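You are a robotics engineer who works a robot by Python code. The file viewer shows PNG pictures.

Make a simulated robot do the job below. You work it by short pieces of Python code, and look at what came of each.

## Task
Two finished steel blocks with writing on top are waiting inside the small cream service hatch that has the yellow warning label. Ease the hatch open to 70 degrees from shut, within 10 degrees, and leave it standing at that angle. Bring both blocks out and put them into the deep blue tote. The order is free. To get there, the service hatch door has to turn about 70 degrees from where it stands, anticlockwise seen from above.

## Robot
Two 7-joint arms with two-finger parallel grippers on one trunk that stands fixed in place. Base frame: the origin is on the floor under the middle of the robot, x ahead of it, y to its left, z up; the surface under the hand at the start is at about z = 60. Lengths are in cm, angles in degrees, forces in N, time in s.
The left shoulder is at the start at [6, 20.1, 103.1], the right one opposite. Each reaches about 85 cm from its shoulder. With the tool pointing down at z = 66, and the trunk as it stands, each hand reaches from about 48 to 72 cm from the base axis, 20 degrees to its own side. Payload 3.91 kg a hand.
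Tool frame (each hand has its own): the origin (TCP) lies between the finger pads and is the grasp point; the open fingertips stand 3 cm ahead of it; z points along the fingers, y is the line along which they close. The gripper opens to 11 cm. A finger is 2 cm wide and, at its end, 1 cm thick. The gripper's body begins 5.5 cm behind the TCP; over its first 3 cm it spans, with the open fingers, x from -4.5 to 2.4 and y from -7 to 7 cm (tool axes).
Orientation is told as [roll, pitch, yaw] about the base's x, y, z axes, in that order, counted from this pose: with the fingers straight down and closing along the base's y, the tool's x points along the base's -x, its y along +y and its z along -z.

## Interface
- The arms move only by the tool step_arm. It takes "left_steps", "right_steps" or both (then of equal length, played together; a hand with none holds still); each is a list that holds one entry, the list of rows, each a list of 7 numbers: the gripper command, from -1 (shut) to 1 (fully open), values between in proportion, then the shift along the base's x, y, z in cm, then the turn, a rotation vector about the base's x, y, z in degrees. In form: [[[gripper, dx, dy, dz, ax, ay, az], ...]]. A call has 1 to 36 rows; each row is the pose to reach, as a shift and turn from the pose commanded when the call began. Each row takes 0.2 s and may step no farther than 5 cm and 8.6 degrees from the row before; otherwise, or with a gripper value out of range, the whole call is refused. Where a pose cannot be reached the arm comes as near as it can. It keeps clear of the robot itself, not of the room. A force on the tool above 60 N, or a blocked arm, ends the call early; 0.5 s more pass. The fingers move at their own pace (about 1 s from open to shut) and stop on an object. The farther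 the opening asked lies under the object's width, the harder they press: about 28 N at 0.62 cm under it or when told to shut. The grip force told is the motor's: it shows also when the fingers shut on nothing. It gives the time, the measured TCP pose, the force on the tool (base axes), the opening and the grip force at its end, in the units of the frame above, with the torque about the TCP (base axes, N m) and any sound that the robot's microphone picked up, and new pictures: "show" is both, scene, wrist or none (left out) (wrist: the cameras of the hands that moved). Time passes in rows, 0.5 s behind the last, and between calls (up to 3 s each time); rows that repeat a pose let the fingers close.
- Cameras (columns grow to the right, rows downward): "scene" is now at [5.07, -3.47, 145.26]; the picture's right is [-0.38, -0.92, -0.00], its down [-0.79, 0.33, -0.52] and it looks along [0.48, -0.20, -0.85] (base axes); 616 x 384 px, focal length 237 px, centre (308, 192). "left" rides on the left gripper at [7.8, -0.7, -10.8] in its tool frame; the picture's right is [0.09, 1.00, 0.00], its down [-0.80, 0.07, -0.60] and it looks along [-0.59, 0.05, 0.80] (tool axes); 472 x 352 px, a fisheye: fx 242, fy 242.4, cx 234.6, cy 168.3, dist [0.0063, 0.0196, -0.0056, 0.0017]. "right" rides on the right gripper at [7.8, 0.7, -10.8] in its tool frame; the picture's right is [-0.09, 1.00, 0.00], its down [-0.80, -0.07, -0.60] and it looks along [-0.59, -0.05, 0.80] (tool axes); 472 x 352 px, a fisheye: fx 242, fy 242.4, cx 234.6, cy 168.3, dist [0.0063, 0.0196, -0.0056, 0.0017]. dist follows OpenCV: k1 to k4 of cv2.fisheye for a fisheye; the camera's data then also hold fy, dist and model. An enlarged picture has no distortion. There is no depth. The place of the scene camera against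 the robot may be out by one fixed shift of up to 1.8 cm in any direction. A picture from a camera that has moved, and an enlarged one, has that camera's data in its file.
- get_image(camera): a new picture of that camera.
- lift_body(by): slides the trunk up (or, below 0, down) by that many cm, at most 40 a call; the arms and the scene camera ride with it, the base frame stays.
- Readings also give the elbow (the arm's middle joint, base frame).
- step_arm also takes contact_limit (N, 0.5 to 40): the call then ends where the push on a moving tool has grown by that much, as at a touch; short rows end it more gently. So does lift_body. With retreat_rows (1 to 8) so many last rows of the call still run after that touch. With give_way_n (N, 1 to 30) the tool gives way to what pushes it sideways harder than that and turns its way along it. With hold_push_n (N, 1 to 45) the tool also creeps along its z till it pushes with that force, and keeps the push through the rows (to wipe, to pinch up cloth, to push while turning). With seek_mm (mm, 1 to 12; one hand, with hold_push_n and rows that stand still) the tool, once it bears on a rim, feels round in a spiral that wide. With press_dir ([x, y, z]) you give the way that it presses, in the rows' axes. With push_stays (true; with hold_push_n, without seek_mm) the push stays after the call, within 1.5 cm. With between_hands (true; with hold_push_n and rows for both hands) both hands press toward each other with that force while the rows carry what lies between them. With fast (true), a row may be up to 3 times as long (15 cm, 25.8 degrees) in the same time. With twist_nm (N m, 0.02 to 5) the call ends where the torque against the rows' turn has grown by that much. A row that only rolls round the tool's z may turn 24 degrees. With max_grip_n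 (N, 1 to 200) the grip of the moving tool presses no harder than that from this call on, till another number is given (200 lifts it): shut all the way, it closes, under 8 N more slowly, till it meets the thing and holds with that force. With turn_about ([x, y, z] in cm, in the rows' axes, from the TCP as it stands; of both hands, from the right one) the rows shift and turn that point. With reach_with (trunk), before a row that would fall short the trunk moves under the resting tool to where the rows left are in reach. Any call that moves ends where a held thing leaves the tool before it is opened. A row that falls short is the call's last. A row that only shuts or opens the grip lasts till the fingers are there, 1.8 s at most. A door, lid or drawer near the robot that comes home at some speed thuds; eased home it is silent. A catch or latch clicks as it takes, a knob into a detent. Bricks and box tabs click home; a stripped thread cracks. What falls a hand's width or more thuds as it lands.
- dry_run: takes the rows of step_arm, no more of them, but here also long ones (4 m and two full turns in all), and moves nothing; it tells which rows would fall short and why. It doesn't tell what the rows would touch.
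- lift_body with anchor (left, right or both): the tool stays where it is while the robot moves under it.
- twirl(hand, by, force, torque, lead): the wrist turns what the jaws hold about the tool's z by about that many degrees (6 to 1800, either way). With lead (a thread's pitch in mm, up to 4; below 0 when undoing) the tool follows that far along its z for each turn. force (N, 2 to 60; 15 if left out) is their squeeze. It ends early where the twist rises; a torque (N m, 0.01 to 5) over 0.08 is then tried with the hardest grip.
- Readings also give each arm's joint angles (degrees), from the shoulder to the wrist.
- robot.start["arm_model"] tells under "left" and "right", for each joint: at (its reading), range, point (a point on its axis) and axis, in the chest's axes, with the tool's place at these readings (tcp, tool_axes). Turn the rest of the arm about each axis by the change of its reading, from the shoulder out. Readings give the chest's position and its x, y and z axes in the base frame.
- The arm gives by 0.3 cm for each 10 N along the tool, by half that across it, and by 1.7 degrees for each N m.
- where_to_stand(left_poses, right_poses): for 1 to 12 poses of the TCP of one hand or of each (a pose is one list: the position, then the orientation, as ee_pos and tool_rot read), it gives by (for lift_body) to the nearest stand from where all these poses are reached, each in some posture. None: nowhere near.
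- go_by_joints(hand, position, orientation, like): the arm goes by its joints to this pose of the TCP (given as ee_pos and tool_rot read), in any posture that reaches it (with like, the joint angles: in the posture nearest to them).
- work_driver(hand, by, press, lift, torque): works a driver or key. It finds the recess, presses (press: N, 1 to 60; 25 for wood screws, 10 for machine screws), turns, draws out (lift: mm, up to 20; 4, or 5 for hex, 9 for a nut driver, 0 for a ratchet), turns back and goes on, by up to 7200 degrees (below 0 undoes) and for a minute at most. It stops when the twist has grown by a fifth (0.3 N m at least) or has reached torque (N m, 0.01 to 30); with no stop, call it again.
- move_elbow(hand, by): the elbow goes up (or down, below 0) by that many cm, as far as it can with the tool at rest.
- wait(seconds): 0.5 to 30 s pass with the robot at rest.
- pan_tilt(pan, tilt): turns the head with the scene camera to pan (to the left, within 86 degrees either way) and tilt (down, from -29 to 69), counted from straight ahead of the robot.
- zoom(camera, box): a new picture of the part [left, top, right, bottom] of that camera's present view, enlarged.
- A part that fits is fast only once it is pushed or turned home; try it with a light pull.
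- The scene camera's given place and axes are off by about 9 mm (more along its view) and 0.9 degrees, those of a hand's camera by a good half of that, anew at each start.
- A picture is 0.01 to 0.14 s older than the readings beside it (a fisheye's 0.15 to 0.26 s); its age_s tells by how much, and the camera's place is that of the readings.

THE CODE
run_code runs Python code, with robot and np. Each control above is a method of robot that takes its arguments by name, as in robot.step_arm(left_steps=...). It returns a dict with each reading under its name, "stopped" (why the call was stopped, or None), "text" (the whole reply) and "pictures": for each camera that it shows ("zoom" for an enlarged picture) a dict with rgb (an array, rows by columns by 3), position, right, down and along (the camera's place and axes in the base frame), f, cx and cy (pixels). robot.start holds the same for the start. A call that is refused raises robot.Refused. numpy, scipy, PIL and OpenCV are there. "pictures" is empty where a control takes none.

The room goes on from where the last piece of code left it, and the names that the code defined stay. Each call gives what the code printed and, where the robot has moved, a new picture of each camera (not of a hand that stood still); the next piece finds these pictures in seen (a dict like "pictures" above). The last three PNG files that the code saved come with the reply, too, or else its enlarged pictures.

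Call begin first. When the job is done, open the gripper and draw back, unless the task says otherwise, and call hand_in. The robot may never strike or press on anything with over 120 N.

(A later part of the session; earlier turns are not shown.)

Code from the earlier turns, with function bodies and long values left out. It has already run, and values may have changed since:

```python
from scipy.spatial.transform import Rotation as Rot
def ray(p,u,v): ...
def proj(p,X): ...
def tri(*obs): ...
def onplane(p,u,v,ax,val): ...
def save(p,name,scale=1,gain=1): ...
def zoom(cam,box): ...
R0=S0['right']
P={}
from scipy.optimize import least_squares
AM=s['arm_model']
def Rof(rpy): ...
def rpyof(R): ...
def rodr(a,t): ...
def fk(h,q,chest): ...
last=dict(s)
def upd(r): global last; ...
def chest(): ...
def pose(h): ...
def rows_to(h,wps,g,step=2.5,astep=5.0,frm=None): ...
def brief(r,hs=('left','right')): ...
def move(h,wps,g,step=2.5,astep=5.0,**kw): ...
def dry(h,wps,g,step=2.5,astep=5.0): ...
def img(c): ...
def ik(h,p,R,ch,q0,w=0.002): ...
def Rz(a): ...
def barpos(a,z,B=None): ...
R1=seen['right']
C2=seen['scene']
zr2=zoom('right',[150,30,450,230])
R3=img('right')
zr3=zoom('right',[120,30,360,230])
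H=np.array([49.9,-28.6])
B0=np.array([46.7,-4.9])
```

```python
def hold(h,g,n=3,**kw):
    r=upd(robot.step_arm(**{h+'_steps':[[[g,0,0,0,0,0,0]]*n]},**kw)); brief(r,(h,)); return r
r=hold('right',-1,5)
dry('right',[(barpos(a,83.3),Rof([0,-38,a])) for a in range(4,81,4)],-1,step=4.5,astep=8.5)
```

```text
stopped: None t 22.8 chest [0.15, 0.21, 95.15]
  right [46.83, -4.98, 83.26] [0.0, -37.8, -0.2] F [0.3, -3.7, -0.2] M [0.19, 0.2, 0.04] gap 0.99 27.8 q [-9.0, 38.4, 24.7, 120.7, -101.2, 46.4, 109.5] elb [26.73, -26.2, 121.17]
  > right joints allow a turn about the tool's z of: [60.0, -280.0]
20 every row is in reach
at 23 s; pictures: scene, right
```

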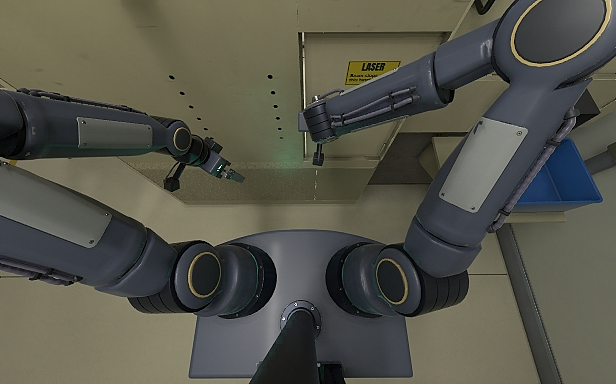

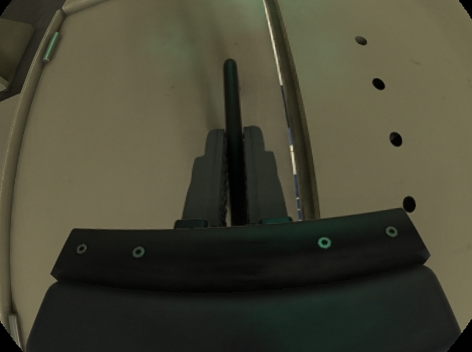

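```python
def arc(da,stepdeg=1.0,**kw):
    p,_=pose('right'); n=int(np.ceil(abs(da)/stepdeg))
    rows=[[-1,0,0,0,0,0,da*(i+1)/n] for i in range(n)]
    r=upd(robot.step_arm(right_steps=[rows],turn_about=[float(H[0]-p[0]),float(H[1]-p[1]),0.],**kw)); brief(r,('right',))
    p,_=pose('right'); v=p[:2]-H; v0=B0-H
    print('angle',np.degrees(np.arctan2(v[1],v[0])-np.arctan2(v0[1],v0[0])),'radius',np.linalg.norm(v),np.linalg.norm(v0))
    return r
B0=np.array([46.8,-5.0])
r=arc(10,0.7,contact_limit=30)
```

```text
stopped: None t 26.1 chest [0.12, -0.01, 95.13]
  right [42.76, -6.08, 83.22] [0.1, -37.8, 9.5] F [1.8, -5.3, -1.2] M [-0.12, 0.03, -0.05] gap 0.99 28.7 q [-5.5, 32.5, 26.0, 130.5, -108.8, 40.0, 109.7] elb [24.18, -28.44, 122.93]
  > right joints allow a turn about the tool's z of: [70.0, -350.0]
angle 10.107999940077434 radius 23.624775131204956 23.80273093575609
at 26 s; pictures: scene, right
```

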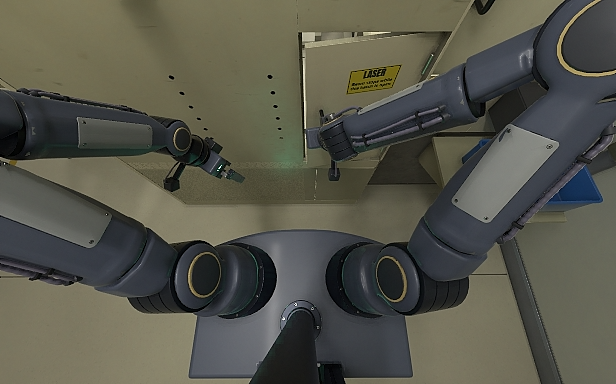

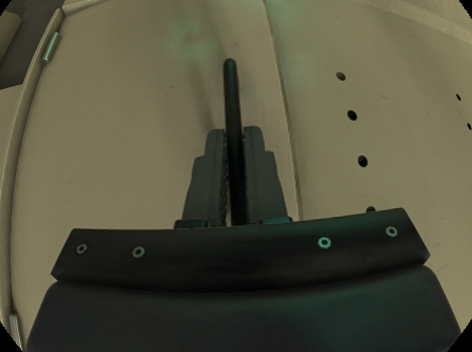

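```python
r=arc(15,1.0,contact_limit=15)
if r['stopped'] is None: r=arc(15,1.0,contact_limit=15)
```

```text
stopped: None t 29.4 chest [0.21, -0.05, 95.07]
  right [37.41, -8.87, 83.27] [0.0, -37.9, 24.4] F [5.9, -9.4, -1.5] M [0.14, -0.13, -0.1] gap 0.99 27.7 q [4.7, 22.5, 27.8, 142.5, -124.2, 27.1, 108.3] elb [19.02, -31.86, 124.09]
  > right joints allow a turn about the tool's z of: [110.0, -320.0]
angle 24.852400131276777 radius 23.35108134541097 23.80273093575609
stopped: None t 32.7 chest [0.24, -0.07, 95.07]
  right [32.86, -12.84, 83.12] [-0.1, -38.1, 39.1] F [12.2, -11.9, -1.8] M [0.1, 0.15, -0.15] gap 0.99 27.8 q [32.9, 12.2, 38.9, 149.3, -154.3, 9.0, 112.7] elb [12.13, -35.35, 125.04]
  > right joints allow a turn about the tool's z of: [110.0, -290.0]
angle 39.75150195091633 radius 23.210756127278575 23.80273093575609
at 33 s; pictures: scene, right
```

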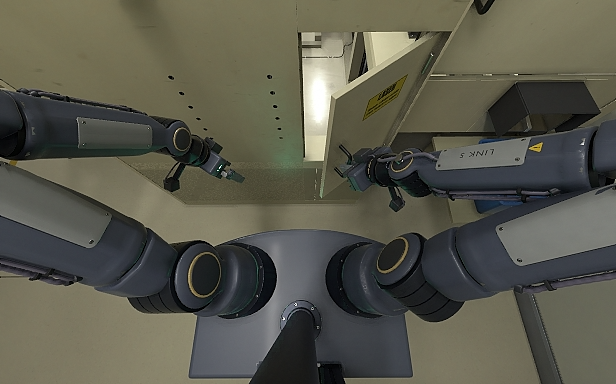

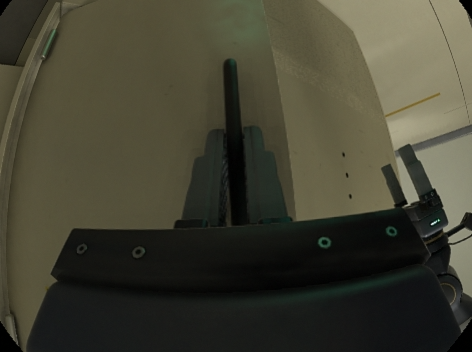

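```python
r=upd(robot.step_arm(right_steps=[[[-1,0.12,-0.12,0,0,0,0],[-1,0.22,-0.22,0,0,0,0],[-1,0.22,-0.22,0,0,0,0]]])); brief(r,('right',))
H=np.array([50.9,-28.7])
r=arc(15,1.0,contact_limit=15)
```

```text
stopped: None t 33.5 chest [0.2, -0.02, 95.03]
  right [32.83, -12.88, 83.12] [0.0, -38.0, 39.2] F [6.7, -6.5, -1.2] M [0.14, -0.12, -0.16] gap 0.99 28.3 q [37.0, 12.6, 42.9, 149.2, -149.3, 8.8, 106.9] elb [11.94, -35.34, 124.62]
  > right joints allow a turn about the tool's z of: [120.0, -290.0]
stopped: None t 36.8 chest [0.2, -0.08, 95.11]
  right [29.26, -18.11, 83.23] [-0.2, -38.0, 54.7] F [9.9, -4.6, -7.5] M [0.19, 0.03, -0.06] gap 0.99 27.9 q [95.2, 6.3, 76.3, 147.6, -140.4, -18.7, 65.2] elb [5.78, -34.95, 125.34]
  > right joints allow a turn about the tool's z of: [110.0, -260.0]
angle 54.1094032500513 radius 24.09227469542882 24.052026941611388
at 37 s; pictures: scene, right
```

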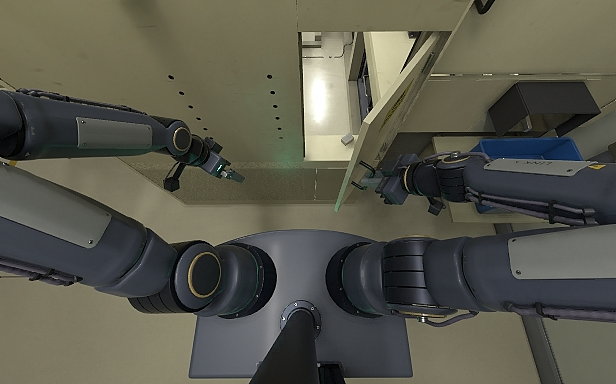

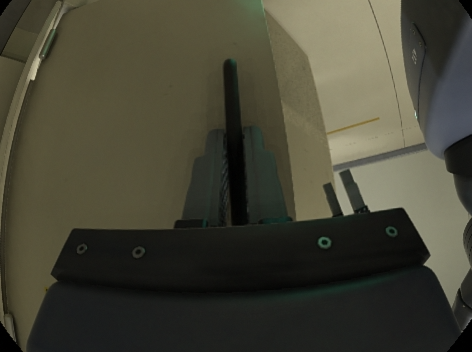

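```python
p,_=pose('right')
d=dry('right',[(barpos(a,83.2),Rof([0,-38,a])) for a in range(56,77,2)],-1,step=4.5,astep=8.5)
if 'every row' in d['text']:
    r=upd(robot.step_arm(right_steps=[[[-1,0.12,-0.06,-0.1,0,0,0]]*2])); brief(r,('right',))
    r=arc(10,0.8,contact_limit=15)
    if r['stopped'] is None: r=arc(9,0.6,contact_limit=15)
```

```text
11 every row is in reach
stopped: None t 37.3 chest [0.22, -0.13, 95.19]
  right [29.29, -18.06, 83.23] [0.0, -37.8, 54.6] F [5.9, -3.0, -0.4] M [0.12, 0.08, -0.12] gap 0.99 28.1 q [93.3, 6.8, 74.8, 147.4, -141.6, -18.4, 66.5] elb [5.74, -35.46, 125.37]
  > right joints allow a turn about the tool's z of: [110.0, -260.0]
stopped: None t 40.3 chest [0.22, -0.11, 95.17]
  right [27.73, -21.98, 83.25] [-0.1, -37.8, 64.7] F [7.0, -2.2, 5.2] M [0.19, 0.28, -0.04] gap 0.99 28.3 q [100.7, 5.0, 69.2, 141.9, -150.8, -34.3, 56.5] elb [5.64, -34.68, 125.57]
  > right joints allow a turn about the tool's z of: [120.0, -240.0]
angle 64.0114576178307 radius 24.124827460522905 24.052026941611388
stopped: None t 43.8 chest [0.19, -0.1, 95.16]
  right [26.98, -25.36, 83.21] [-0.1, -38.0, 73.8] F [4.9, -1.0, 5.1] M [0.07, 0.28, -0.01] gap 0.99 28.0 q [97.0, 7.9, 59.7, 135.1, -162.0, -44.4, 53.7] elb [5.53, -35.96, 125.26]
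  > right joints allow a turn about the tool's z of: [120.0, -220.0]
angle 72.23627749109951 radius 24.152059953552616 24.052026941611388
at 44 s; pictures: scene, right
```

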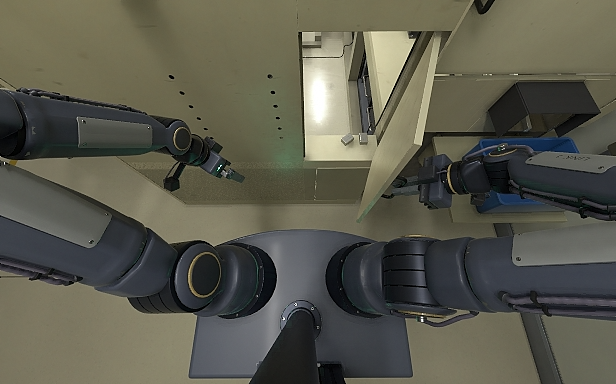

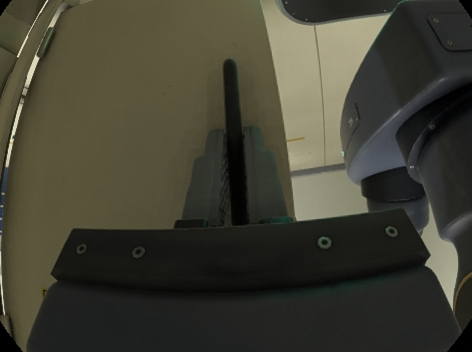

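```python
C3=seen['scene']
zs3=zoom('scene',[290,20,460,230])
zs4=zoom('scene',[320,110,390,170])
```

```text
at 44 s; pictures: 056_zoom.png, 057_zoom.png
```

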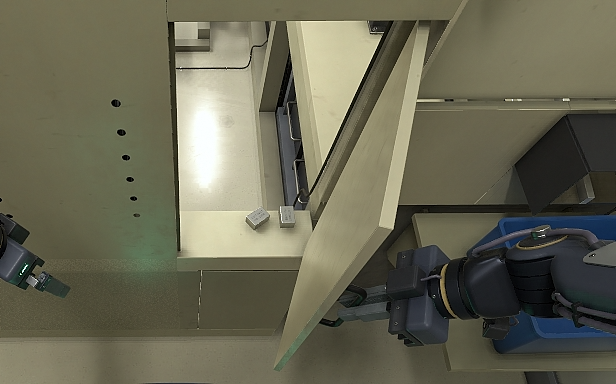

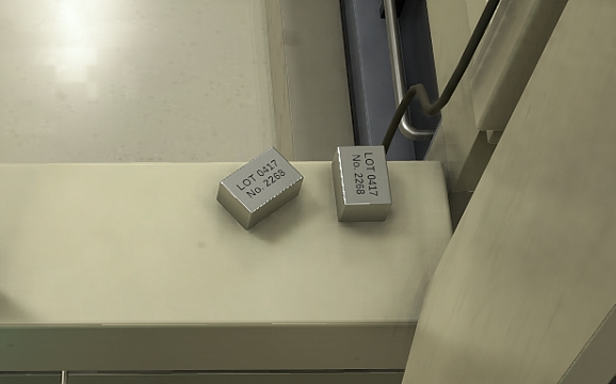

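```python
r=upd(robot.step_arm(right_steps=[[[-1,0.12,-0.02,0.1,0,0,0]]*2])); brief(r,('right',))
r=hold('right',-0.1,5)
r=upd(robot.wait(seconds=2))
zs5=zoom('scene',[290,20,460,230])
p,R=pose('right')
dry('right',[(p-R[:,2]*8,None),([30,-42,95],Rof([0,-15,60]))],-0.1)
```

```text
stopped: None t 44.3 chest [0.19, -0.1, 95.14]
  right [26.97, -25.41, 83.21] [-0.1, -37.9, 73.9] F [3.1, 0.2, 2.0] M [0.06, 0.23, 0.02] gap 0.99 28.0 q [97.0, 7.9, 59.7, 135.0, -162.1, -44.6, 53.6] elb [5.53, -35.96, 125.26]
  > right joints allow a turn about the tool's z of: [120.0, -220.0]
stopped: None t 46.7 chest [0.17, -0.1, 95.14]
  right [26.93, -25.36, 83.2] [0.0, -37.9, 73.9] F [-0.3, 0.4, -0.5] M [0.0, -0.02, 0.0] gap 4.99 0.1 q [96.9, 7.9, 59.6, 135.1, -162.1, -44.5, 53.7] elb [5.53, -35.96, 125.26]
  > right joints allow a turn about the tool's z of: [120.0, -220.0]
10 every row is in reach
at 49 s; pictures: scene, right, 061_zoom.png
```

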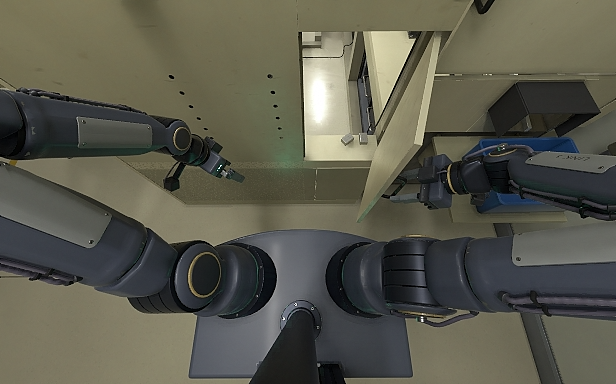

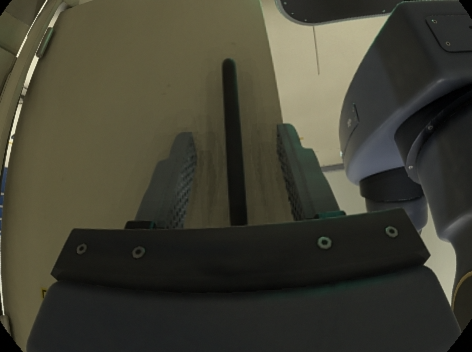

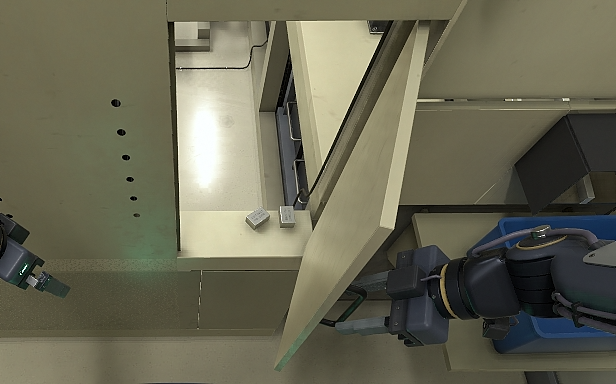

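```python
p,R=pose('right')
r=move('right',[(p-R[:,2]*8,None)],-0.1,step=1.5)
R4=img('right')
r=move('right',[([30,-45,93],Rof([0,-15,60]))],-0.1)
for z in (55,56,58,59): print(z,onplane(zs4,261,180,2,z),onplane(zs4,364,175,2,z),onplane(zs4,100,162,2,z),onplane(zs4,100,323,2,z))
```

```text
stopped: None t 50.5 chest [0.17, -0.09, 95.17]
  right [25.56, -30.25, 89.62] [0.1, -37.8, 73.8] F [0.2, -0.1, 0.4] M [0.01, -0.01, -0.05] gap 4.99 0.2 q [105.7, -10.2, 52.8, 126.5, -152.3, -70.0, 38.5] elb [7.81, -26.08, 128.5]
  > right joints allow a turn about the tool's z of: [140.0, -210.0]
stopped: None t 52.0 chest [0.19, -0.11, 95.17]
  right [29.48, -42.61, 92.3] [-0.1, -18.6, 62.0] F [-0.3, 0.7, 0.4] M [0.0, 0.0, 0.04] gap 4.99 0.1 q [130.0, -10.3, 75.5, 107.4, -163.8, -67.8, 57.2] elb [9.75, -27.41, 127.99]
  > right hand out of reach, approached as far as the arm can: row 7 (row 7: joint 1, 5 at its end (1 is at the shoulder); short by 2.4 cm and 4.0 degrees)
  > right joints allow a turn about the tool's z of: [110.0, -230.0]
55 [ 58.56 -15.9   55.  ] [ 58.93 -22.39  55.  ] [59.9  -5.83 55.  ] [48.41 -5.58 55.  ]
56 [ 57.89 -15.7   56.  ] [ 58.25 -22.11  56.  ] [59.2  -5.76 56.  ] [47.86 -5.51 56.  ]
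58 [ 56.53 -15.31  58.  ] [ 56.89 -21.56  58.  ] [57.82 -5.62 58.  ] [46.76 -5.38 58.  ]
59 [ 55.86 -15.11  59.  ] [ 56.21 -21.28  59.  ] [57.13 -5.55 59.  ] [46.21 -5.31 59.  ]
at 52 s; pictures: scene, right
```

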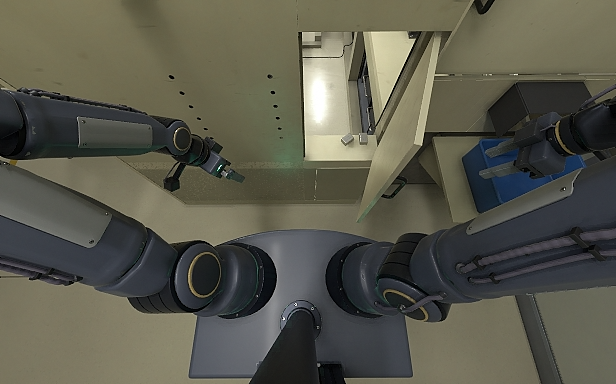

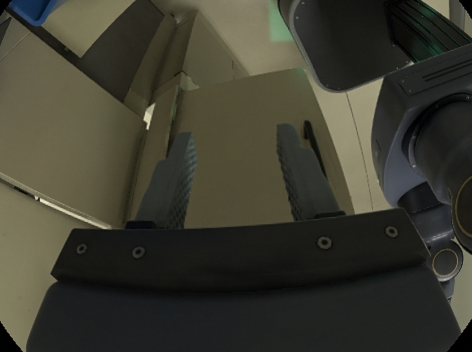

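```python
d=dry('left',[([38,-4,80],Rof([0,-20,-35]))],0.2)
r=move('left',[([38,-4,80],Rof([0,-20,-35]))],0.2)
L2=img('left'); save(L2,'l2.png',2,1.4)
zl3=zoom('left',[130,40,330,220])
```

```text
11 every row is in reach
stopped: None t 54.7 chest [0.19, -0.18, 95.18]
  left [37.93, -4.1, 80.06] [0.2, -19.8, -34.8] F [-0.9, -0.1, 0.2] M [0.02, 0.0, 0.0] gap 6.62 0.1 q [-49.9, 40.7, -14.2, 118.4, -28.4, 16.1, 29.0] elb [19.79, 13.19, 124.94]
  > left joints allow a turn about the tool's z of: [240.0, -230.0]
at 55 s; pictures: scene, left, l2.png
```

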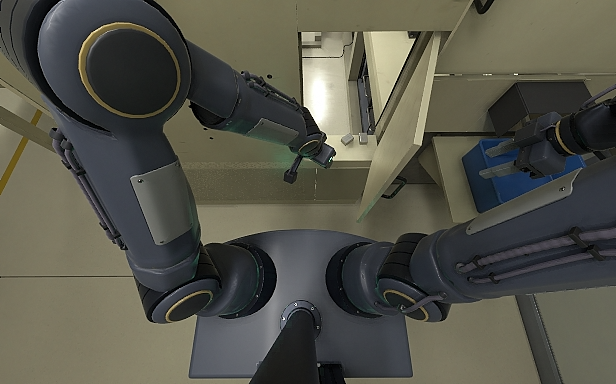

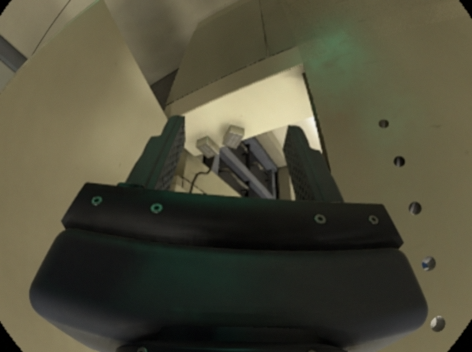

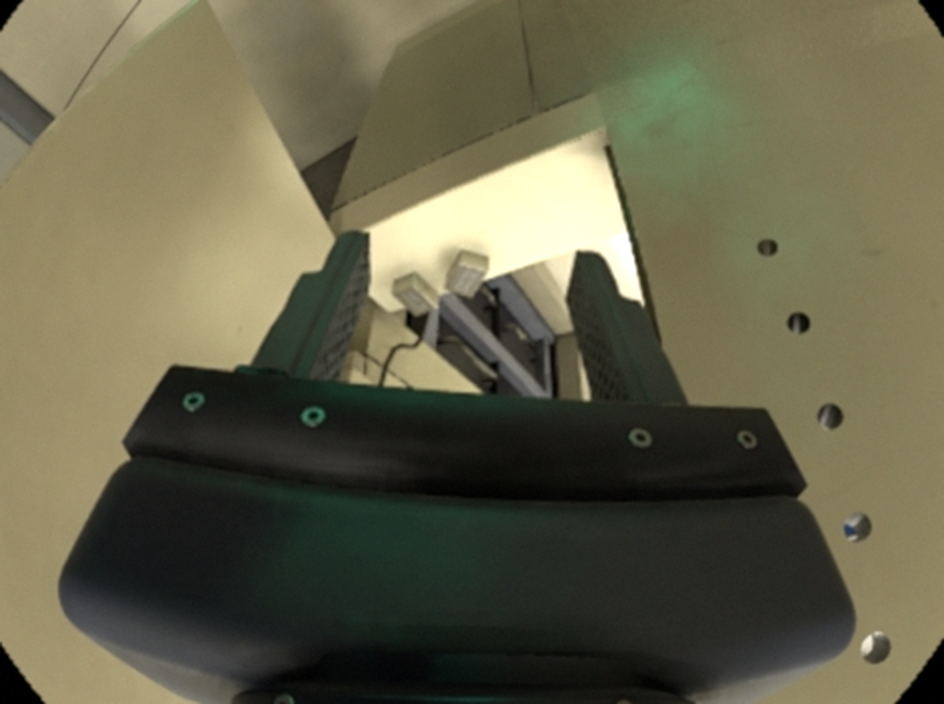

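```python
zl3=zoom('left',[170,90,290,180])
qa=np.array(last['right_joint angles'],float)
qb,e=ik('right',np.array([32,-52,104.]),Rof([0,0,0]),chest(),np.array([32.9,12.2,-2.2,84.3,-16.6,72.4,-31.5]))
print(qb,e)
for f in np.linspace(0,1,11):
    t,Rr,pts=fk('right',qa+(qb-qa)*f,chest()); print(round(f,1),t,Rr[:,2],'wrist',pts[5],'elb',pts[3])
```

```text
[ 34.33   3.26  -3.33  78.3  -15.6   86.17 -38.25] 0.0002688487152379717
0.0 [ 29.32 -42.71  92.67] [ 0.16  0.28 -0.95] wrist [ 26.13 -48.39 112.11] elb [  9.85 -27.12 128.1 ]
0.1 [ 36.92 -46.83  96.71] [ 0.52  0.1  -0.85] wrist [ 26.32 -48.78 114.15] elb [  8.62 -27.27 128.19]
0.2 [ 41.82 -51.92 102.64] [ 0.75 -0.13 -0.65] wrist [ 26.47 -49.25 115.97] elb [  7.54 -27.65 128.17]
0.3 [ 43.4  -57.47 108.6 ] [ 0.82 -0.38 -0.44] wrist [ 26.63 -49.77 117.54] elb [  6.67 -28.23 128.06]
0.4 [ 42.06 -62.74 112.86] [ 0.74 -0.6  -0.29] wrist [ 26.89 -50.34 118.88] elb [  6.04 -28.95 127.89]
0.5 [ 38.94 -66.8  114.4 ] [ 0.57 -0.78 -0.27] wrist [ 27.28 -50.91 120.03] elb [  5.67 -29.75 127.66]
0.6 [ 35.44 -68.8  113.21] [ 0.37 -0.85 -0.38] wrist [ 27.85 -51.43 121.02] elb [  5.57 -30.55 127.41]
0.7 [ 32.7  -68.16 110.16] [ 0.2  -0.8  -0.57] wrist [ 28.62 -51.86 121.9 ] elb [  5.74 -31.31 127.16]
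0.8 [ 31.34 -64.77 106.69] [ 0.09 -0.62 -0.78] wrist [ 29.58 -52.13 122.73] elb [  6.15 -31.96 126.92]
0.9 [ 31.3  -59.09 104.28] [ 0.03 -0.34 -0.94] wrist [ 30.72 -52.19 123.58] elb [  6.77 -32.45 126.73]
1.0 [ 32. -52. 104.] [ 0. -0. -1.] wrist [ 32.   -51.99 124.5 ] elb [  7.55 -32.72 126.59]
at 55 s; pictures: 073_zoom.png
```

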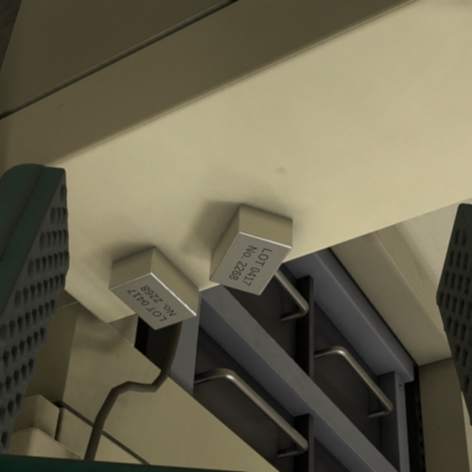

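```python
print('big handle low',tri((P[2],819/1.8,68/1.8),(P[0],788/1.8,484/1.8),(P[1],311/1.8,217/1.8)))
print('big handle bend',tri((P[2],825/1.8,86/1.8),(P[0],801/1.8,499/1.8),(P[1],330/1.8,223/1.8)))
print('black box', tri((R1,172,145),(C2,493,131)), tri((R0,184,123),(R1,172,145)))
print('tote corners',tri((R0,203,119),(R1,197,137)),tri((R0,76,139),(R1,59,160)),tri((R0,42,46),(R1,14,55)))
# block corners: scene zoom vs left zoom
b1s=[(220,184),(274,147),(303,177),(251,213)]; b1l=[(291,248),(258,295),(211,280),(239,233)]
b2s=[(337,146),(384,146),(391,203),(345,204)]; b2l=[(197,315),(156,330),(110,290),(152,273)]
for a,b in zip(b1s+b2s,b1l+b2l): print(tri((zs4,*a),(zl3,*b)))
```

```text
big handle low (array([ 57.93, -34.61, 105.41]), array([0.33, 0.48, 0.31]))
big handle bend (array([ 56.36, -35.95, 104.04]), array([0.33, 0.54, 0.29]))
black box (array([ 52.44, -63.84,  67.1 ]), array([0.7, 0.7])) (array([ 47.17, -60.82,  75.24]), array([0.2, 0.2]))
tote corners (array([ 50.52, -58.72,  67.07]), array([0.08, 0.08])) (array([ 49.29, -87.97,  71.79]), array([0.17, 0.17])) (array([ 27.04, -87.71,  72.44]), array([0.14, 0.14]))
(array([ 53.19, -12.03,  62.63]), array([0.05, 0.05]))
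(array([ 56.46, -15.49,  61.52]), array([0.04, 0.04]))
(array([ 54.71, -17.07,  61.21]), array([0.13, 0.13]))
(array([ 51.63, -13.71,  62.24]), array([0.15, 0.15]))
(array([ 57.  , -19.3 ,  60.92]), array([0.09, 0.09]))
(array([ 57.37, -22.14,  60.54]), array([0.18, 0.18]))
(array([ 53.52, -22.18,  60.57]), array([0.27, 0.27]))
(array([ 53.19, -19.42,  60.89]), array([0.23, 0.23]))
at 55 s; pictures: none, as the robot has not moved
```

```python
r=upd(robot.go_by_joints(hand='right',position=[32,-52,104],orientation=[0,0,0],like=[float(x) for x in qb])); brief(r)
R5=img('right')
r=upd(robot.lift_body(by=-8)); brief(r)
r=move('left',[([41,-12,68],Rof([0,-35,-15]))],0.4)
L3=img('left'); save(L3,'l3.png',2,1.2)
```

```text
stopped: None t 59.6 chest [0.07, -0.08, 95.03]
  left [38.0, -4.25, 80.01] [0.1, -19.8, -34.9] F [0.8, 0.6, 0.4] M [0.0, -0.02, 0.0] gap 6.62 0.1 q [-49.9, 40.6, -14.2, 118.6, -28.4, 16.1, 29.0] elb [19.79, 13.19, 124.94]
  right [32.04, -52.0, 103.88] [0.0, 0.3, 0.2] F [0.0, 0.3, 0.0] M [-0.03, -0.02, 0.04] gap 4.99 0.0 q [33.8, 3.0, -3.7, 78.1, -15.7, 86.8, -38.4] elb [7.19, -32.8, 126.56]
stopped: None t 61.1 chest [0.19, -0.14, 87.28]
  left [37.88, -4.25, 72.06] [0.1, -19.9, -34.9] F [0.4, -0.1, -0.1] M [-0.01, 0.03, 0.02] gap 6.62 0.0 q [-49.5, 40.7, -13.8, 118.5, -29.4, 16.1, 29.9] elb [20.42, 13.0, 117.07]
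  right [31.97, -51.98, 96.09] [0.0, 0.3, 0.3] F [-0.5, -0.1, 0.5] M [-0.02, 0.02, 0.02] gap 4.99 0.1 q [33.6, 3.0, -4.0, 78.1, -15.7, 86.7, -38.5] elb [7.36, -32.88, 118.57]
stopped: None t 62.6 chest [0.19, -0.17, 87.28]
  left [41.03, -11.92, 68.04] [0.1, -35.4, -15.1] F [0.9, 0.0, -0.6] M [-0.01, 0.0, 0.02] gap 7.72 0.0 q [-78.9, 66.9, -37.9, 109.9, -14.4, 0.5, 57.7] elb [12.13, -4.15, 109.9]
  > left joints allow a turn about the tool's z of: [360.0, -290.0]
at 63 s; pictures: scene, right, left, l3.png
```

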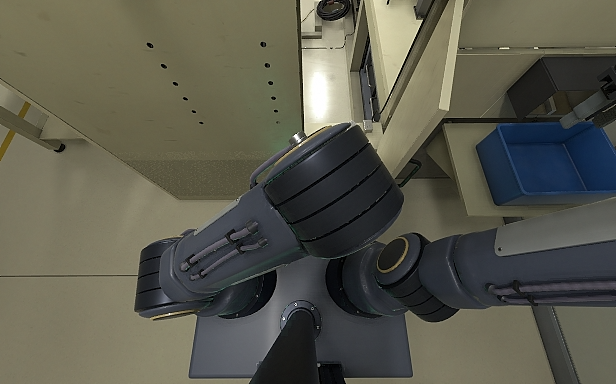

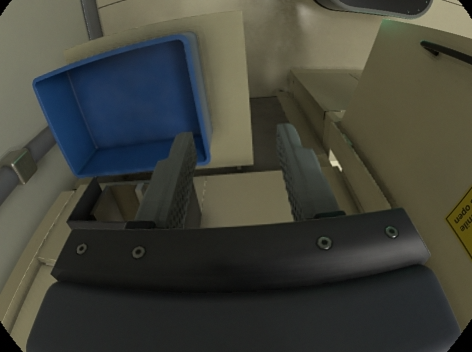

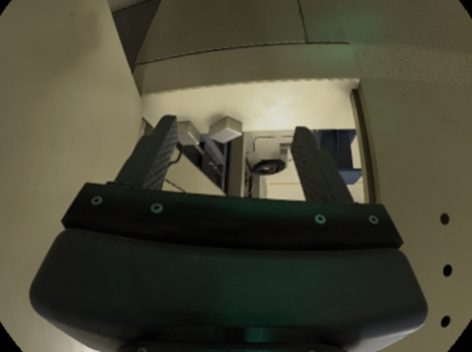

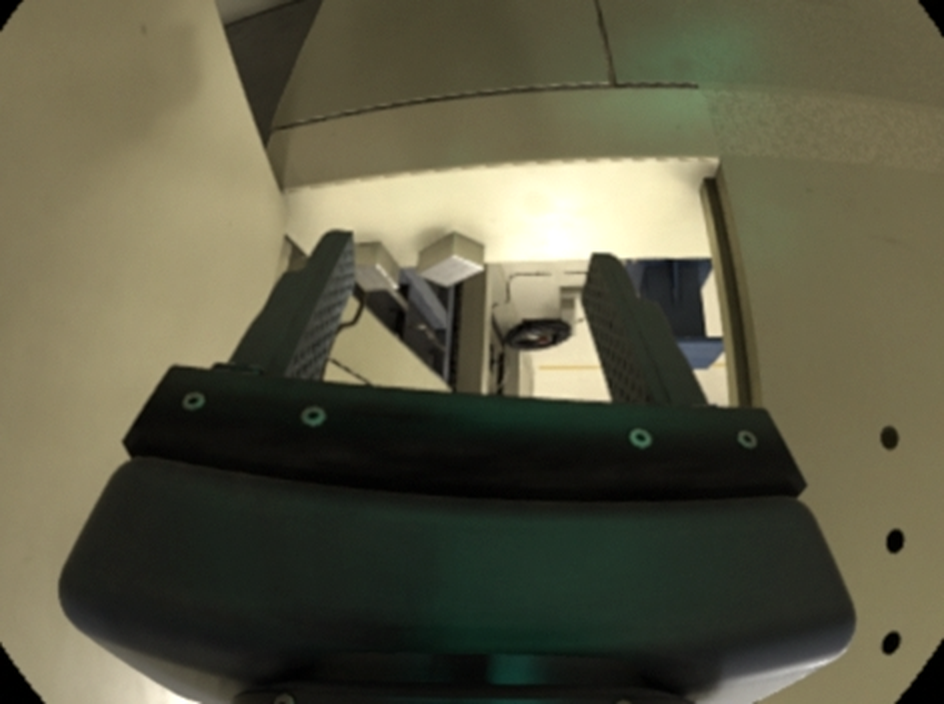

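```python
r=hold('left',1,3)
L3=img('left')
zl4=zoom('left',[155,90,265,170])
zl5=zoom('left',[100,40,300,220])
```

```text
stopped: None t 63.9 chest [0.18, -0.18, 87.28]
  left [40.99, -11.89, 68.08] [0.3, -35.3, -15.0] F [0.0, 0.1, -1.1] M [-0.04, 0.01, 0.02] gap 10.98 0.2 q [-78.9, 66.8, -37.9, 110.0, -14.4, 0.5, 57.6] elb [12.12, -3.83, 110.38]
  > left joints allow a turn about the tool's z of: [360.0, -290.0]
at 64 s; pictures: scene, left, 082_zoom.png, 083_zoom.png
```

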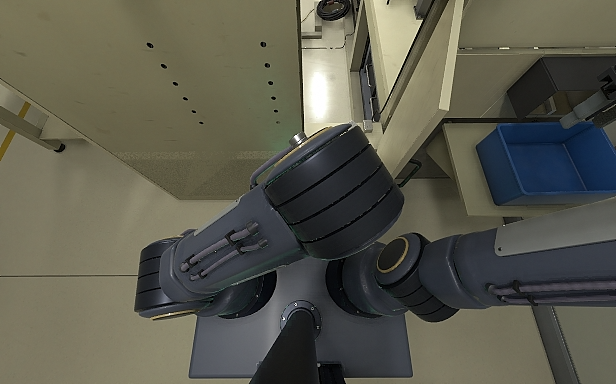

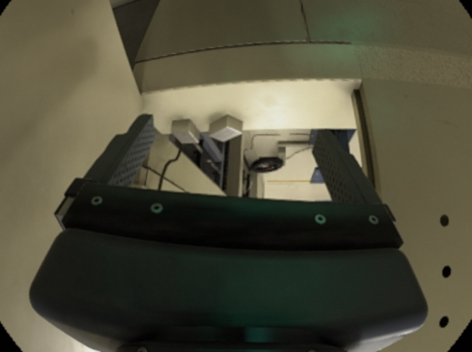

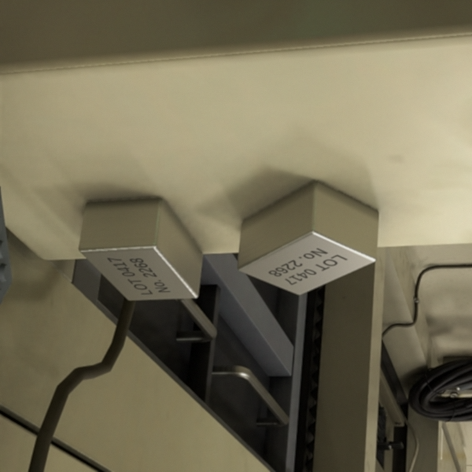

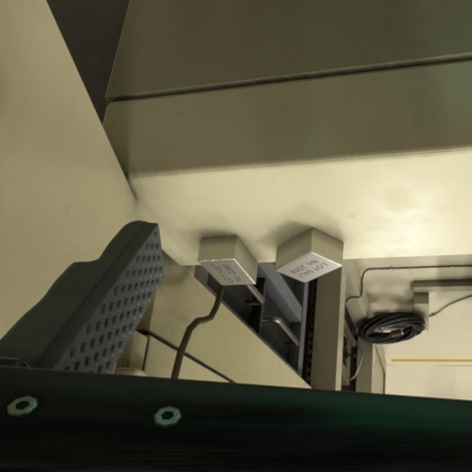

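```python
b1m=[(376,261),(300,295),(238,268),(312,232)]
b2m=[(198,297),(132,301),(80,250),(155,246)]
T=[]
for a,b,c in zip(b1m+b2m,b1l+b2l,b1s+b2s):
    X,e=tri((zl4,*a),(zl3,*b)); T.append(X); print(X,e,'| with scene',*tri((zl4,*a),(zs4,*c)))
T=np.array(T)
for Q in (T[:4],T[4:]): print('centre',Q.mean(0),[np.linalg.norm(Q[i]-Q[(i+1)%4]).round(2) for i in range(4)],[np.degrees(np.arctan2(*(Q[(i+1)%4]-Q[i])[1::-1])).round(1) for i in range(4)])
print('bottoms',tri((zl4,316,180),(zl3,241,204)),tri((zl4,378,210),(zl3,292,219)),tri((zl4,161,198),(zl3,154,247)),tri((zl4,85,202),(zl3,112,262)))
print('ledge corner left',tri((L3,359,79),(L2,302,63)))
for z in (56,57,58):
  print(z,'front',onplane(zl4,250,52,2,z),'back',onplane(zl4,430,245,2,z),onplane(zl4,50,259,2,z),'right',onplane(zl5,137,205,2,z),onplane(zl5,180,263,2,z))
```

```text
[ 58.47 -14.77  57.33] [0.07 0.07] | with scene [ 55.7  -13.46  58.7 ] [0.75 0.75]
[ 60.92 -18.06  57.37] [0.08 0.08] | with scene [ 58.37 -16.7   58.57] [0.59 0.59]
[ 58.99 -19.88  57.08] [0.03 0.03] | with scene [ 56.14 -18.26  58.61] [0.57 0.57]
[ 56.39 -16.57  57.22] [0.06 0.06] | with scene [ 53.53 -15.08  58.82] [0.68 0.68]
[ 61.11 -22.13  57.18] [0.04 0.04] | with scene [ 58.37 -20.44  58.56] [0.54 0.54]
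[ 61.07 -24.84  57.28] [0.08 0.08] | with scene [ 58.37 -23.1   58.6 ] [0.36 0.36]
[ 57.15 -25.18  57.04] [0.05 0.05] | with scene [ 54.21 -23.09  58.74] [0.36 0.36]
[ 56.99 -22.28  57.11] [0.04 0.04] | with scene [ 54.12 -20.44  58.78] [0.45 0.45]
centre [ 58.69 -17.32  57.25] [np.float64(4.1), np.float64(2.67), np.float64(4.2), np.float64(2.75)] [np.float64(-53.4), np.float64(-136.8), np.float64(128.1), np.float64(40.9)]
centre [ 59.08 -23.61  57.15] [np.float64(2.72), np.float64(3.93), np.float64(2.9), np.float64(4.12)] [np.float64(-90.9), np.float64(-175.1), np.float64(93.1), np.float64(2.1)]
bottoms (array([ 56.4 , -16.55,  55.27]), array([0.06, 0.06])) (array([ 58.57, -14.79,  55.28]), array([0.05, 0.05])) (array([ 56.97, -22.3 ,  55.27]), array([0.08, 0.08])) (array([ 56.92, -25.12,  55.26]), array([0.04, 0.04]))
ledge corner left (array([49.84, -0.08, 54.96]), array([0.07, 0.07]))
56 front [ 48.81 -16.54  56.  ] back [ 59.94 -13.04  56.  ] [ 59.64 -27.71  56.  ] right [ 51.43 -26.7   56.  ] [ 59.3  -27.84  56.  ]
57 front [ 47.58 -16.1   57.  ] back [ 58.03 -12.81  57.  ] [ 57.75 -26.59  57.  ] right [ 50.04 -25.64  57.  ] [ 57.44 -26.72  57.  ]
58 front [ 46.35 -15.67  58.  ] back [ 56.13 -12.59  58.  ] [ 55.87 -25.48  58.  ] right [ 48.66 -24.59  58.  ] [ 55.57 -25.59  58.  ]
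at 64 s; pictures: none, as the robot has not moved
```

```python
print('cable',tri((zl4,68,380),(zl3,118,390)),tri((zl4,105,367),(zl3,155,388)))
def boxd(X,lo,hi):
    d=np.maximum(np.maximum(np.array(lo)-X,X-np.array(hi)),0); return np.linalg.norm(d,axis=-1)
DOORA=72.5
def envd(X):
    X=np.atleast_2d(X);o={}
    o['jambL']=boxd(X,[49.4,-0.1,0],[53,90,200])
    o['top']=boxd(X,[49.4,-30,103],[53,0,200])
    o['jambR']=boxd(X,[49.4,-30.5,0],[62,-28.0,200])
    o['ledge']=boxd(X,[49.4,-30,0],[61.5,1,55.2])
    Y=(X-np.array([50.9,-28.7,0]))@Rz(DOORA)
    o['door']=np.minimum(boxd(Y,[-0.7,0,55],[1.6,28.2,103.4]),boxd(Y,[-4.8,23,75],[0,24.4,88.5]))
    o['pipe']=boxd(X,[39,24,118],[50,33,200])
    o['bigdoor']=boxd(X,[54,-120,0],[70,-30,200])
    return o
def armpts(h,q,ch):
    t,R,p=fk(h,q,ch);o={}
    seg=lambda a,b,n=12: a+np.linspace(0,1,n)[:,None]*(b-a)
    o['upper']=(seg(p[1],p[3]),5.5);o['elbow']=(p[3][None],7.5);o['fore']=(seg(p[3],p[5],25),4.5);o['wrist']=(p[5][None],5.0)
    o['neck']=(seg(p[5],t-R[:,2]*12),4.0)
    g=np.array([[x,y,z] for x in (-4.5,-1,2.4) for y in np.linspace(-7,7,7) for z in (-5.5,-8.5,-11.5)])
    o['body']=(t+g@R.T,0.);o['cam']=((t+R@np.array([8.3,0,-11.5]))[None],3.0)
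    return o
def clear(h,q=None,ch=None,n=3):
    q=np.array(last[h+'_joint angles']) if q is None else q; ch=chest() if ch is None else ch
    res=[]
    for k,(X,rad) in armpts(h,q,ch).items():
        for e,d in envd(X).items(): res.append((round(float(d.min()-rad),1),k,e))
    return sorted(res)[:n]
def swivel(h,q,ch):
    t,R,p=fk(h,q,ch);a=p[5]-p[1];a/=np.linalg.norm(a);e=p[3]-p[1];e-=a*(e@a);u=np.array([0,0,1.])-a*a[2];u/=np.linalg.norm(u)
    return np.degrees(np.arctan2(e@np.cross(u,a),e@u))  # + = elbow to the left of the line
def iks(h,p,R,ch,sw,q0):
    rng=np.array(AM[h]['range'])
    def f(q):
        t,Rr,pts=fk(h,q,ch)
        return np.r_[t-p,20*Rot.from_matrix(Rr@R.T).as_rotvec(),0.02*(swivel(h,q,ch)-sw),0.0005*(q-q0)]
    so=least_squares(f,np.clip(q0,rng[:,0]+3.1,rng[:,1]-3.1),bounds=(rng[:,0]+3,rng[:,1]-3),max_nfev=80)
    return so.x,np.linalg.norm(so.fun[:6])
def grasp(c,yaw,al,tip=0.35):
    R=Rof([0,-al,yaw]); d=R[:,2]
    ztip=55.2+tip+np.sin(np.radians(al))
    c=np.array([c[0],c[1],56.35]); tipp=c+d*(ztip-c[2])/d[2]
    return tipp-3*d,R
print(clear('left'),swivel('left',np.array(last['left_joint angles']),chest()))
q0=np.array([-60,80,0,50,0,60,0.])
for zc in (87,80):
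  ch=np.array([0.2,-0.15,zc])
  for nm,c,yaw,al in (('b1',(58.7,-17.3),-52.5,10),('b2',(59.05,-23.6),-87,25),('b2',(59.05,-23.6),-80,22)):
    p,R=grasp(c,yaw,al)
    for sw in (20,0,-30,-60):
        q,e=iks('left',p,R,ch,sw,q0); print(zc,nm,yaw,al,sw,round(e,2),q.round(),fk('left',q,ch)[2][3].round(),clear('left',q,ch))
```

```text
cable (array([ 61.35, -27.27,  60.42]), array([0.13, 0.13])) (array([ 64.39, -27.19,  58.68]), array([0.01, 0.01]))
[(4.1, 'body', 'door'), (5.9, 'wrist', 'door'), (6.4, 'fore', 'door')] -23.462696548149143
87 b1 -52.5 10 20 0.0 [-29.  90.   2.  38. -20.  54. -12.] [35.  4. 93.] [(1.4, 'fore', 'jambL'), (4.0, 'body', 'jambR'), (4.8, 'body', 'door')]
87 b1 -52.5 10 0 0.0 [-36.  91. -16.  38.   4.  53. -20.] [33.  1. 93.] [(3.2, 'fore', 'jambL'), (4.0, 'body', 'jambR'), (4.8, 'body', 'door')]
87 b1 -52.5 10 -30 0.0 [-44.  96. -44.  38.  39.  57. -32.] [30. -3. 92.] [(4.0, 'body', 'jambR'), (4.8, 'body', 'door'), (5.7, 'fore', 'jambL')]
87 b1 -52.5 10 -60 0.0 [-49. 104. -72.  38.  70.  65. -39.] [28. -6. 88.] [(4.0, 'body', 'jambR'), (4.8, 'body', 'door'), (5.7, 'elbow', 'door')]
87 b2 -87 25 20 0.0 [-28.  97.   2.  26.   2.  54. -61.] [36.  4. 89.] [(0.7, 'fore', 'jambL'), (2.6, 'body', 'door'), (3.4, 'body', 'jambR')]
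87 b2 -87 25 0 0.0 [-32.  97. -17.  26.  25.  55. -66.] [34.  2. 89.] [(2.1, 'fore', 'jambL'), (2.6, 'body', 'door'), (3.4, 'body', 'jambR')]
87 b2 -87 25 -30 0.0 [-38. 101. -45.  26.  57.  59. -73.] [32. -1. 88.] [(2.6, 'body', 'door'), (3.4, 'body', 'jambR'), (4.0, 'fore', 'jambL')]
87 b2 -87 25 -60 0.0 [-41. 106. -74.  26.  88.  66. -75.] [30. -3. 86.] [(2.6, 'body', 'door'), (3.4, 'body', 'jambR'), (5.2, 'fore', 'jambL')]
87 b2 -80 22 20 0.0 [-30.  96.   2.  28.  -4.  52. -49.] [35.  3. 89.] [(1.6, 'body', 'door'), (1.9, 'fore', 'jambL'), (2.0, 'body', 'jambR')]
87 b2 -80 22 0 0.0 [-34.  97. -17.  28.  20.  53. -56.] [34.  1. 90.] [(1.6, 'body', 'door'), (2.0, 'body', 'jambR'), (3.3, 'fore', 'jambL')]
87 b2 -80 22 -30 0.0 [-40. 100. -45.  28.  53.  57. -63.] [32. -2. 89.] [(1.6, 'body', 'door'), (2.0, 'body', 'jambR'), (4.4, 'body', 'bigdoor')]
87 b2 -80 22 -60 0.0 [-44. 106. -73.  28.  83.  64. -66.] [30. -4. 86.] [(1.6, 'body', 'door'), (2.0, 'body', 'jambR'), (4.4, 'body', 'bigdoor')]
80 b1 -52.5 10 20 0.0 [-31.  83.   3.  41. -19.  59. -11.] [35.  5. 90.] [(1.3, 'fore', 'jambL'), (4.0, 'body', 'jambR'), (4.8, 'body', 'door')]
80 b1 -52.5 10 0 0.0 [-38.  83. -17.  41.   4.  58. -20.] [32.  2. 91.] [(3.2, 'fore', 'jambL'), (4.0, 'body', 'jambR'), (4.8, 'body', 'door')]
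80 b1 -52.5 10 -30 0.0 [-47.  89. -45.  41.  38.  62. -32.] [29. -3. 89.] [(4.0, 'body', 'jambR'), (4.8, 'body', 'door'), (5.7, 'fore', 'jambL')]
80 b1 -52.5 10 -60 0.0 [-52.  97. -73.  41.  68.  71. -39.] [27. -6. 85.] [(4.0, 'body', 'jambR'), (4.8, 'body', 'door'), (5.4, 'elbow', 'door')]
80 b2 -87 25 20 0.0 [-30.  88.   3.  31.   1.  57. -58.] [35.  5. 87.] [(0.5, 'fore', 'jambL'), (2.6, 'body', 'door'), (3.4, 'body', 'jambR')]
80 b2 -87 25 0 0.0 [-35.  89. -17.  31.  24.  58. -64.] [34.  2. 87.] [(2.1, 'fore', 'jambL'), (2.6, 'body', 'door'), (3.4, 'body', 'jambR')]
80 b2 -87 25 -30 0.0 [-41.  93. -46.  31.  56.  64. -72.] [31. -1. 86.] [(2.6, 'body', 'door'), (3.4, 'body', 'jambR'), (4.2, 'fore', 'jambL')]
80 b2 -87 25 -60 0.0 [-45. 100. -74.  31.  86.  71. -75.] [29. -4. 83.] [(2.6, 'body', 'door'), (3.4, 'body', 'jambR'), (5.5, 'body', 'bigdoor')]
80 b2 -80 22 20 0.0 [-31.  88.   3.  32.  -4.  56. -47.] [35.  4. 87.] [(1.6, 'body', 'door'), (1.7, 'fore', 'jambL'), (2.0, 'body', 'jambR')]
80 b2 -80 22 0 0.0 [-36.  88. -16.  32.  19.  57. -54.] [33.  2. 88.] [(1.6, 'body', 'door'), (2.0, 'body', 'jambR'), (3.3, 'fore', 'jambL')]
80 b2 -80 22 -30 0.0 [-43.  93. -45.  32.  52.  62. -62.] [31. -2. 87.] [(1.6, 'body', 'door'), (2.0, 'body', 'jambR'), (4.4, 'body', 'bigdoor')]
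80 b2 -80 22 -60 0.0 [-47.  99. -74.  32.  82.  70. -66.] [29. -5. 83.] [(1.6, 'body', 'door'), (2.0, 'body', 'jambR'), (4.4, 'body', 'bigdoor')]
at 64 s; pictures: none, as the robot has not moved
```

```python
def sim(h,wps,n=5,verbose=True):
    q=np.array(last[h+'_joint angles'],float);ch=chest();pp,Rp=pose(h);worst=(99,)
    for p,R in wps:
        p=np.array(p,float);R=Rp if R is None else R;rv=Rot.from_matrix(R@Rp.T).as_rotvec()
        for f in np.linspace(0,1,n+1)[1:]:
            q,e=ik(h,pp+(p-pp)*f,Rot.from_rotvec(rv*f).as_matrix()@Rp,ch,q)
            c=clear(h,q,ch);worst=min(worst,c[0])
        if verbose: print('  sim',p,round(e,2),q.round(),'sw',round(swivel(h,q,ch)),c)
        pp,Rp=p,R
    print('  worst',worst);return q
def st(h): print('  swivel',round(swivel(h,np.array(last[h+'_joint angles']),chest())),clear(h))
r=upd(robot.lift_body(by=-5,anchor='left')); brief(r); st('left')
pg,Rg=grasp((58.7,-17.3),-52.5,10); print(pg)
W=[([46,-12.5,68],Rof([0,-20,-38])),([52,-14.5,67],Rof([0,-12,-52.5])),(pg-6*Rg[:,2],Rg)]
sim('left',W); dry('left',W,0.1)
```

```text
stopped: None t 65.3 chest [0.03, -0.02, 82.32]
  left [41.05, -11.92, 68.14] [0.3, -35.3, -15.1] F [-0.4, -0.1, 0.9] M [0.0, -0.02, -0.03] gap 10.98 0.1 q [-79.2, 58.0, -37.5, 110.0, -19.6, 7.9, 58.0] elb [11.4, -0.07, 108.73]
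  right [32.11, -52.01, 91.06] [0.0, 0.3, 0.3] F [-0.5, 0.3, -0.3] M [-0.01, 0.0, -0.03] gap 4.99 0.2 q [33.5, 3.0, -4.0, 78.3, -15.7, 86.6, -38.3] elb [7.56, -32.63, 113.78]
  swivel -19 [(4.2, 'body', 'door'), (6.1, 'wrist', 'door'), (6.6, 'fore', 'door')]
[ 58.45 -16.97  58.68]
  sim [ 46.  -12.5  68. ] 0.0 [-43.  53.  -6.  92. -23.  29.  19.] sw 11 [(4.9, 'body', 'jambL'), (5.0, 'body', 'door'), (7.0, 'wrist', 'jambL')]
  sim [ 52.  -14.5  67. ] 0.0 [-33.  64.   4.  68. -22.  50.  -4.] sw 20 [(2.8, 'fore', 'jambL'), (4.2, 'cam', 'jambL'), (4.7, 'body', 'door')]
  sim [ 57.82 -16.15  64.59] 0.0 [-31.  78.   5.  45. -21.  61. -10.] sw 22 [(0.9, 'fore', 'jambL'), (4.8, 'body', 'jambR'), (5.0, 'body', 'door')]
  worst (0.9, 'fore', 'jambL')
13 every row is in reach
at 65 s; pictures: scene, right
```

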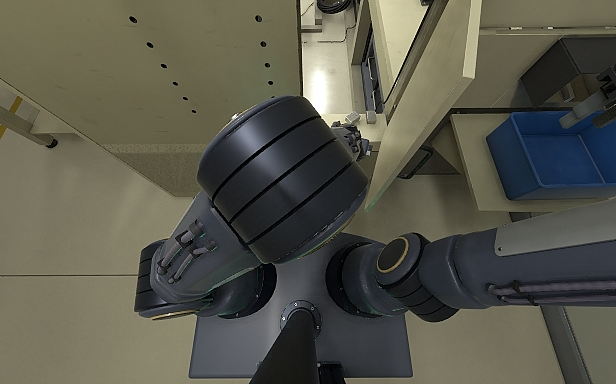

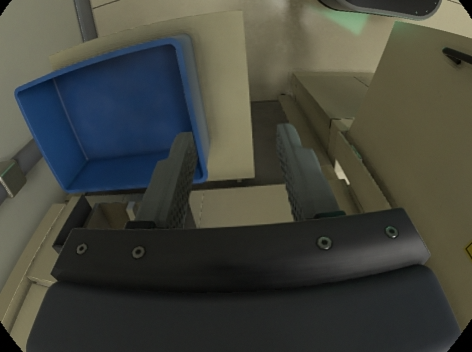

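```python
r=move('left',[([44,-11.5,68],Rof([0,-15,-50]))],0.1,step=1.5,astep=4); st('left')
q=np.array(last['left_joint angles'],float); p,R=pose('left')
for sw in (-15,-25,-35):
    qq,e=iks('left',p,R,chest(),sw,q); print(sw,e,qq.round(),fk('left',qq,chest())[2][3],clear('left',qq))
```

```text
stopped: None t 67.9 chest [0.06, 0.0, 82.32]
  left [44.02, -11.4, 67.95] [-0.4, -15.0, -49.9] F [-0.1, 0.4, -0.4] M [0.01, -0.02, -0.02] gap 6.07 0.1 q [-36.8, 50.9, 2.7, 93.8, -25.3, 35.6, 7.6] elb [26.91, 12.7, 107.61]
  > left joints allow a turn about the tool's z of: [210.0, -230.0]
  swivel 18 [(4.4, 'body', 'jambL'), (5.4, 'body', 'door'), (6.4, 'wrist', 'jambL')]
-15 0.00015051512217747616 [-63.  58. -36.  93.  31.  37. -35.] [ 18.86   2.32 107.85] [(4.3, 'body', 'jambL'), (5.4, 'body', 'door'), (6.3, 'wrist', 'jambL')]
-25 0.0001771820249341861 [-69.  63. -47.  93.  45.  42. -44.] [ 16.6   -0.81 106.47] [(4.3, 'body', 'jambL'), (5.4, 'body', 'door'), (6.3, 'wrist', 'jambL')]
-35 0.00018762761041693683 [-74.  68. -56.  93.  56.  48. -51.] [ 14.58  -3.76 104.44] [(4.3, 'body', 'jambL'), (5.4, 'body', 'door'), (6.3, 'wrist', 'jambL')]
at 68 s; pictures: scene, left
```

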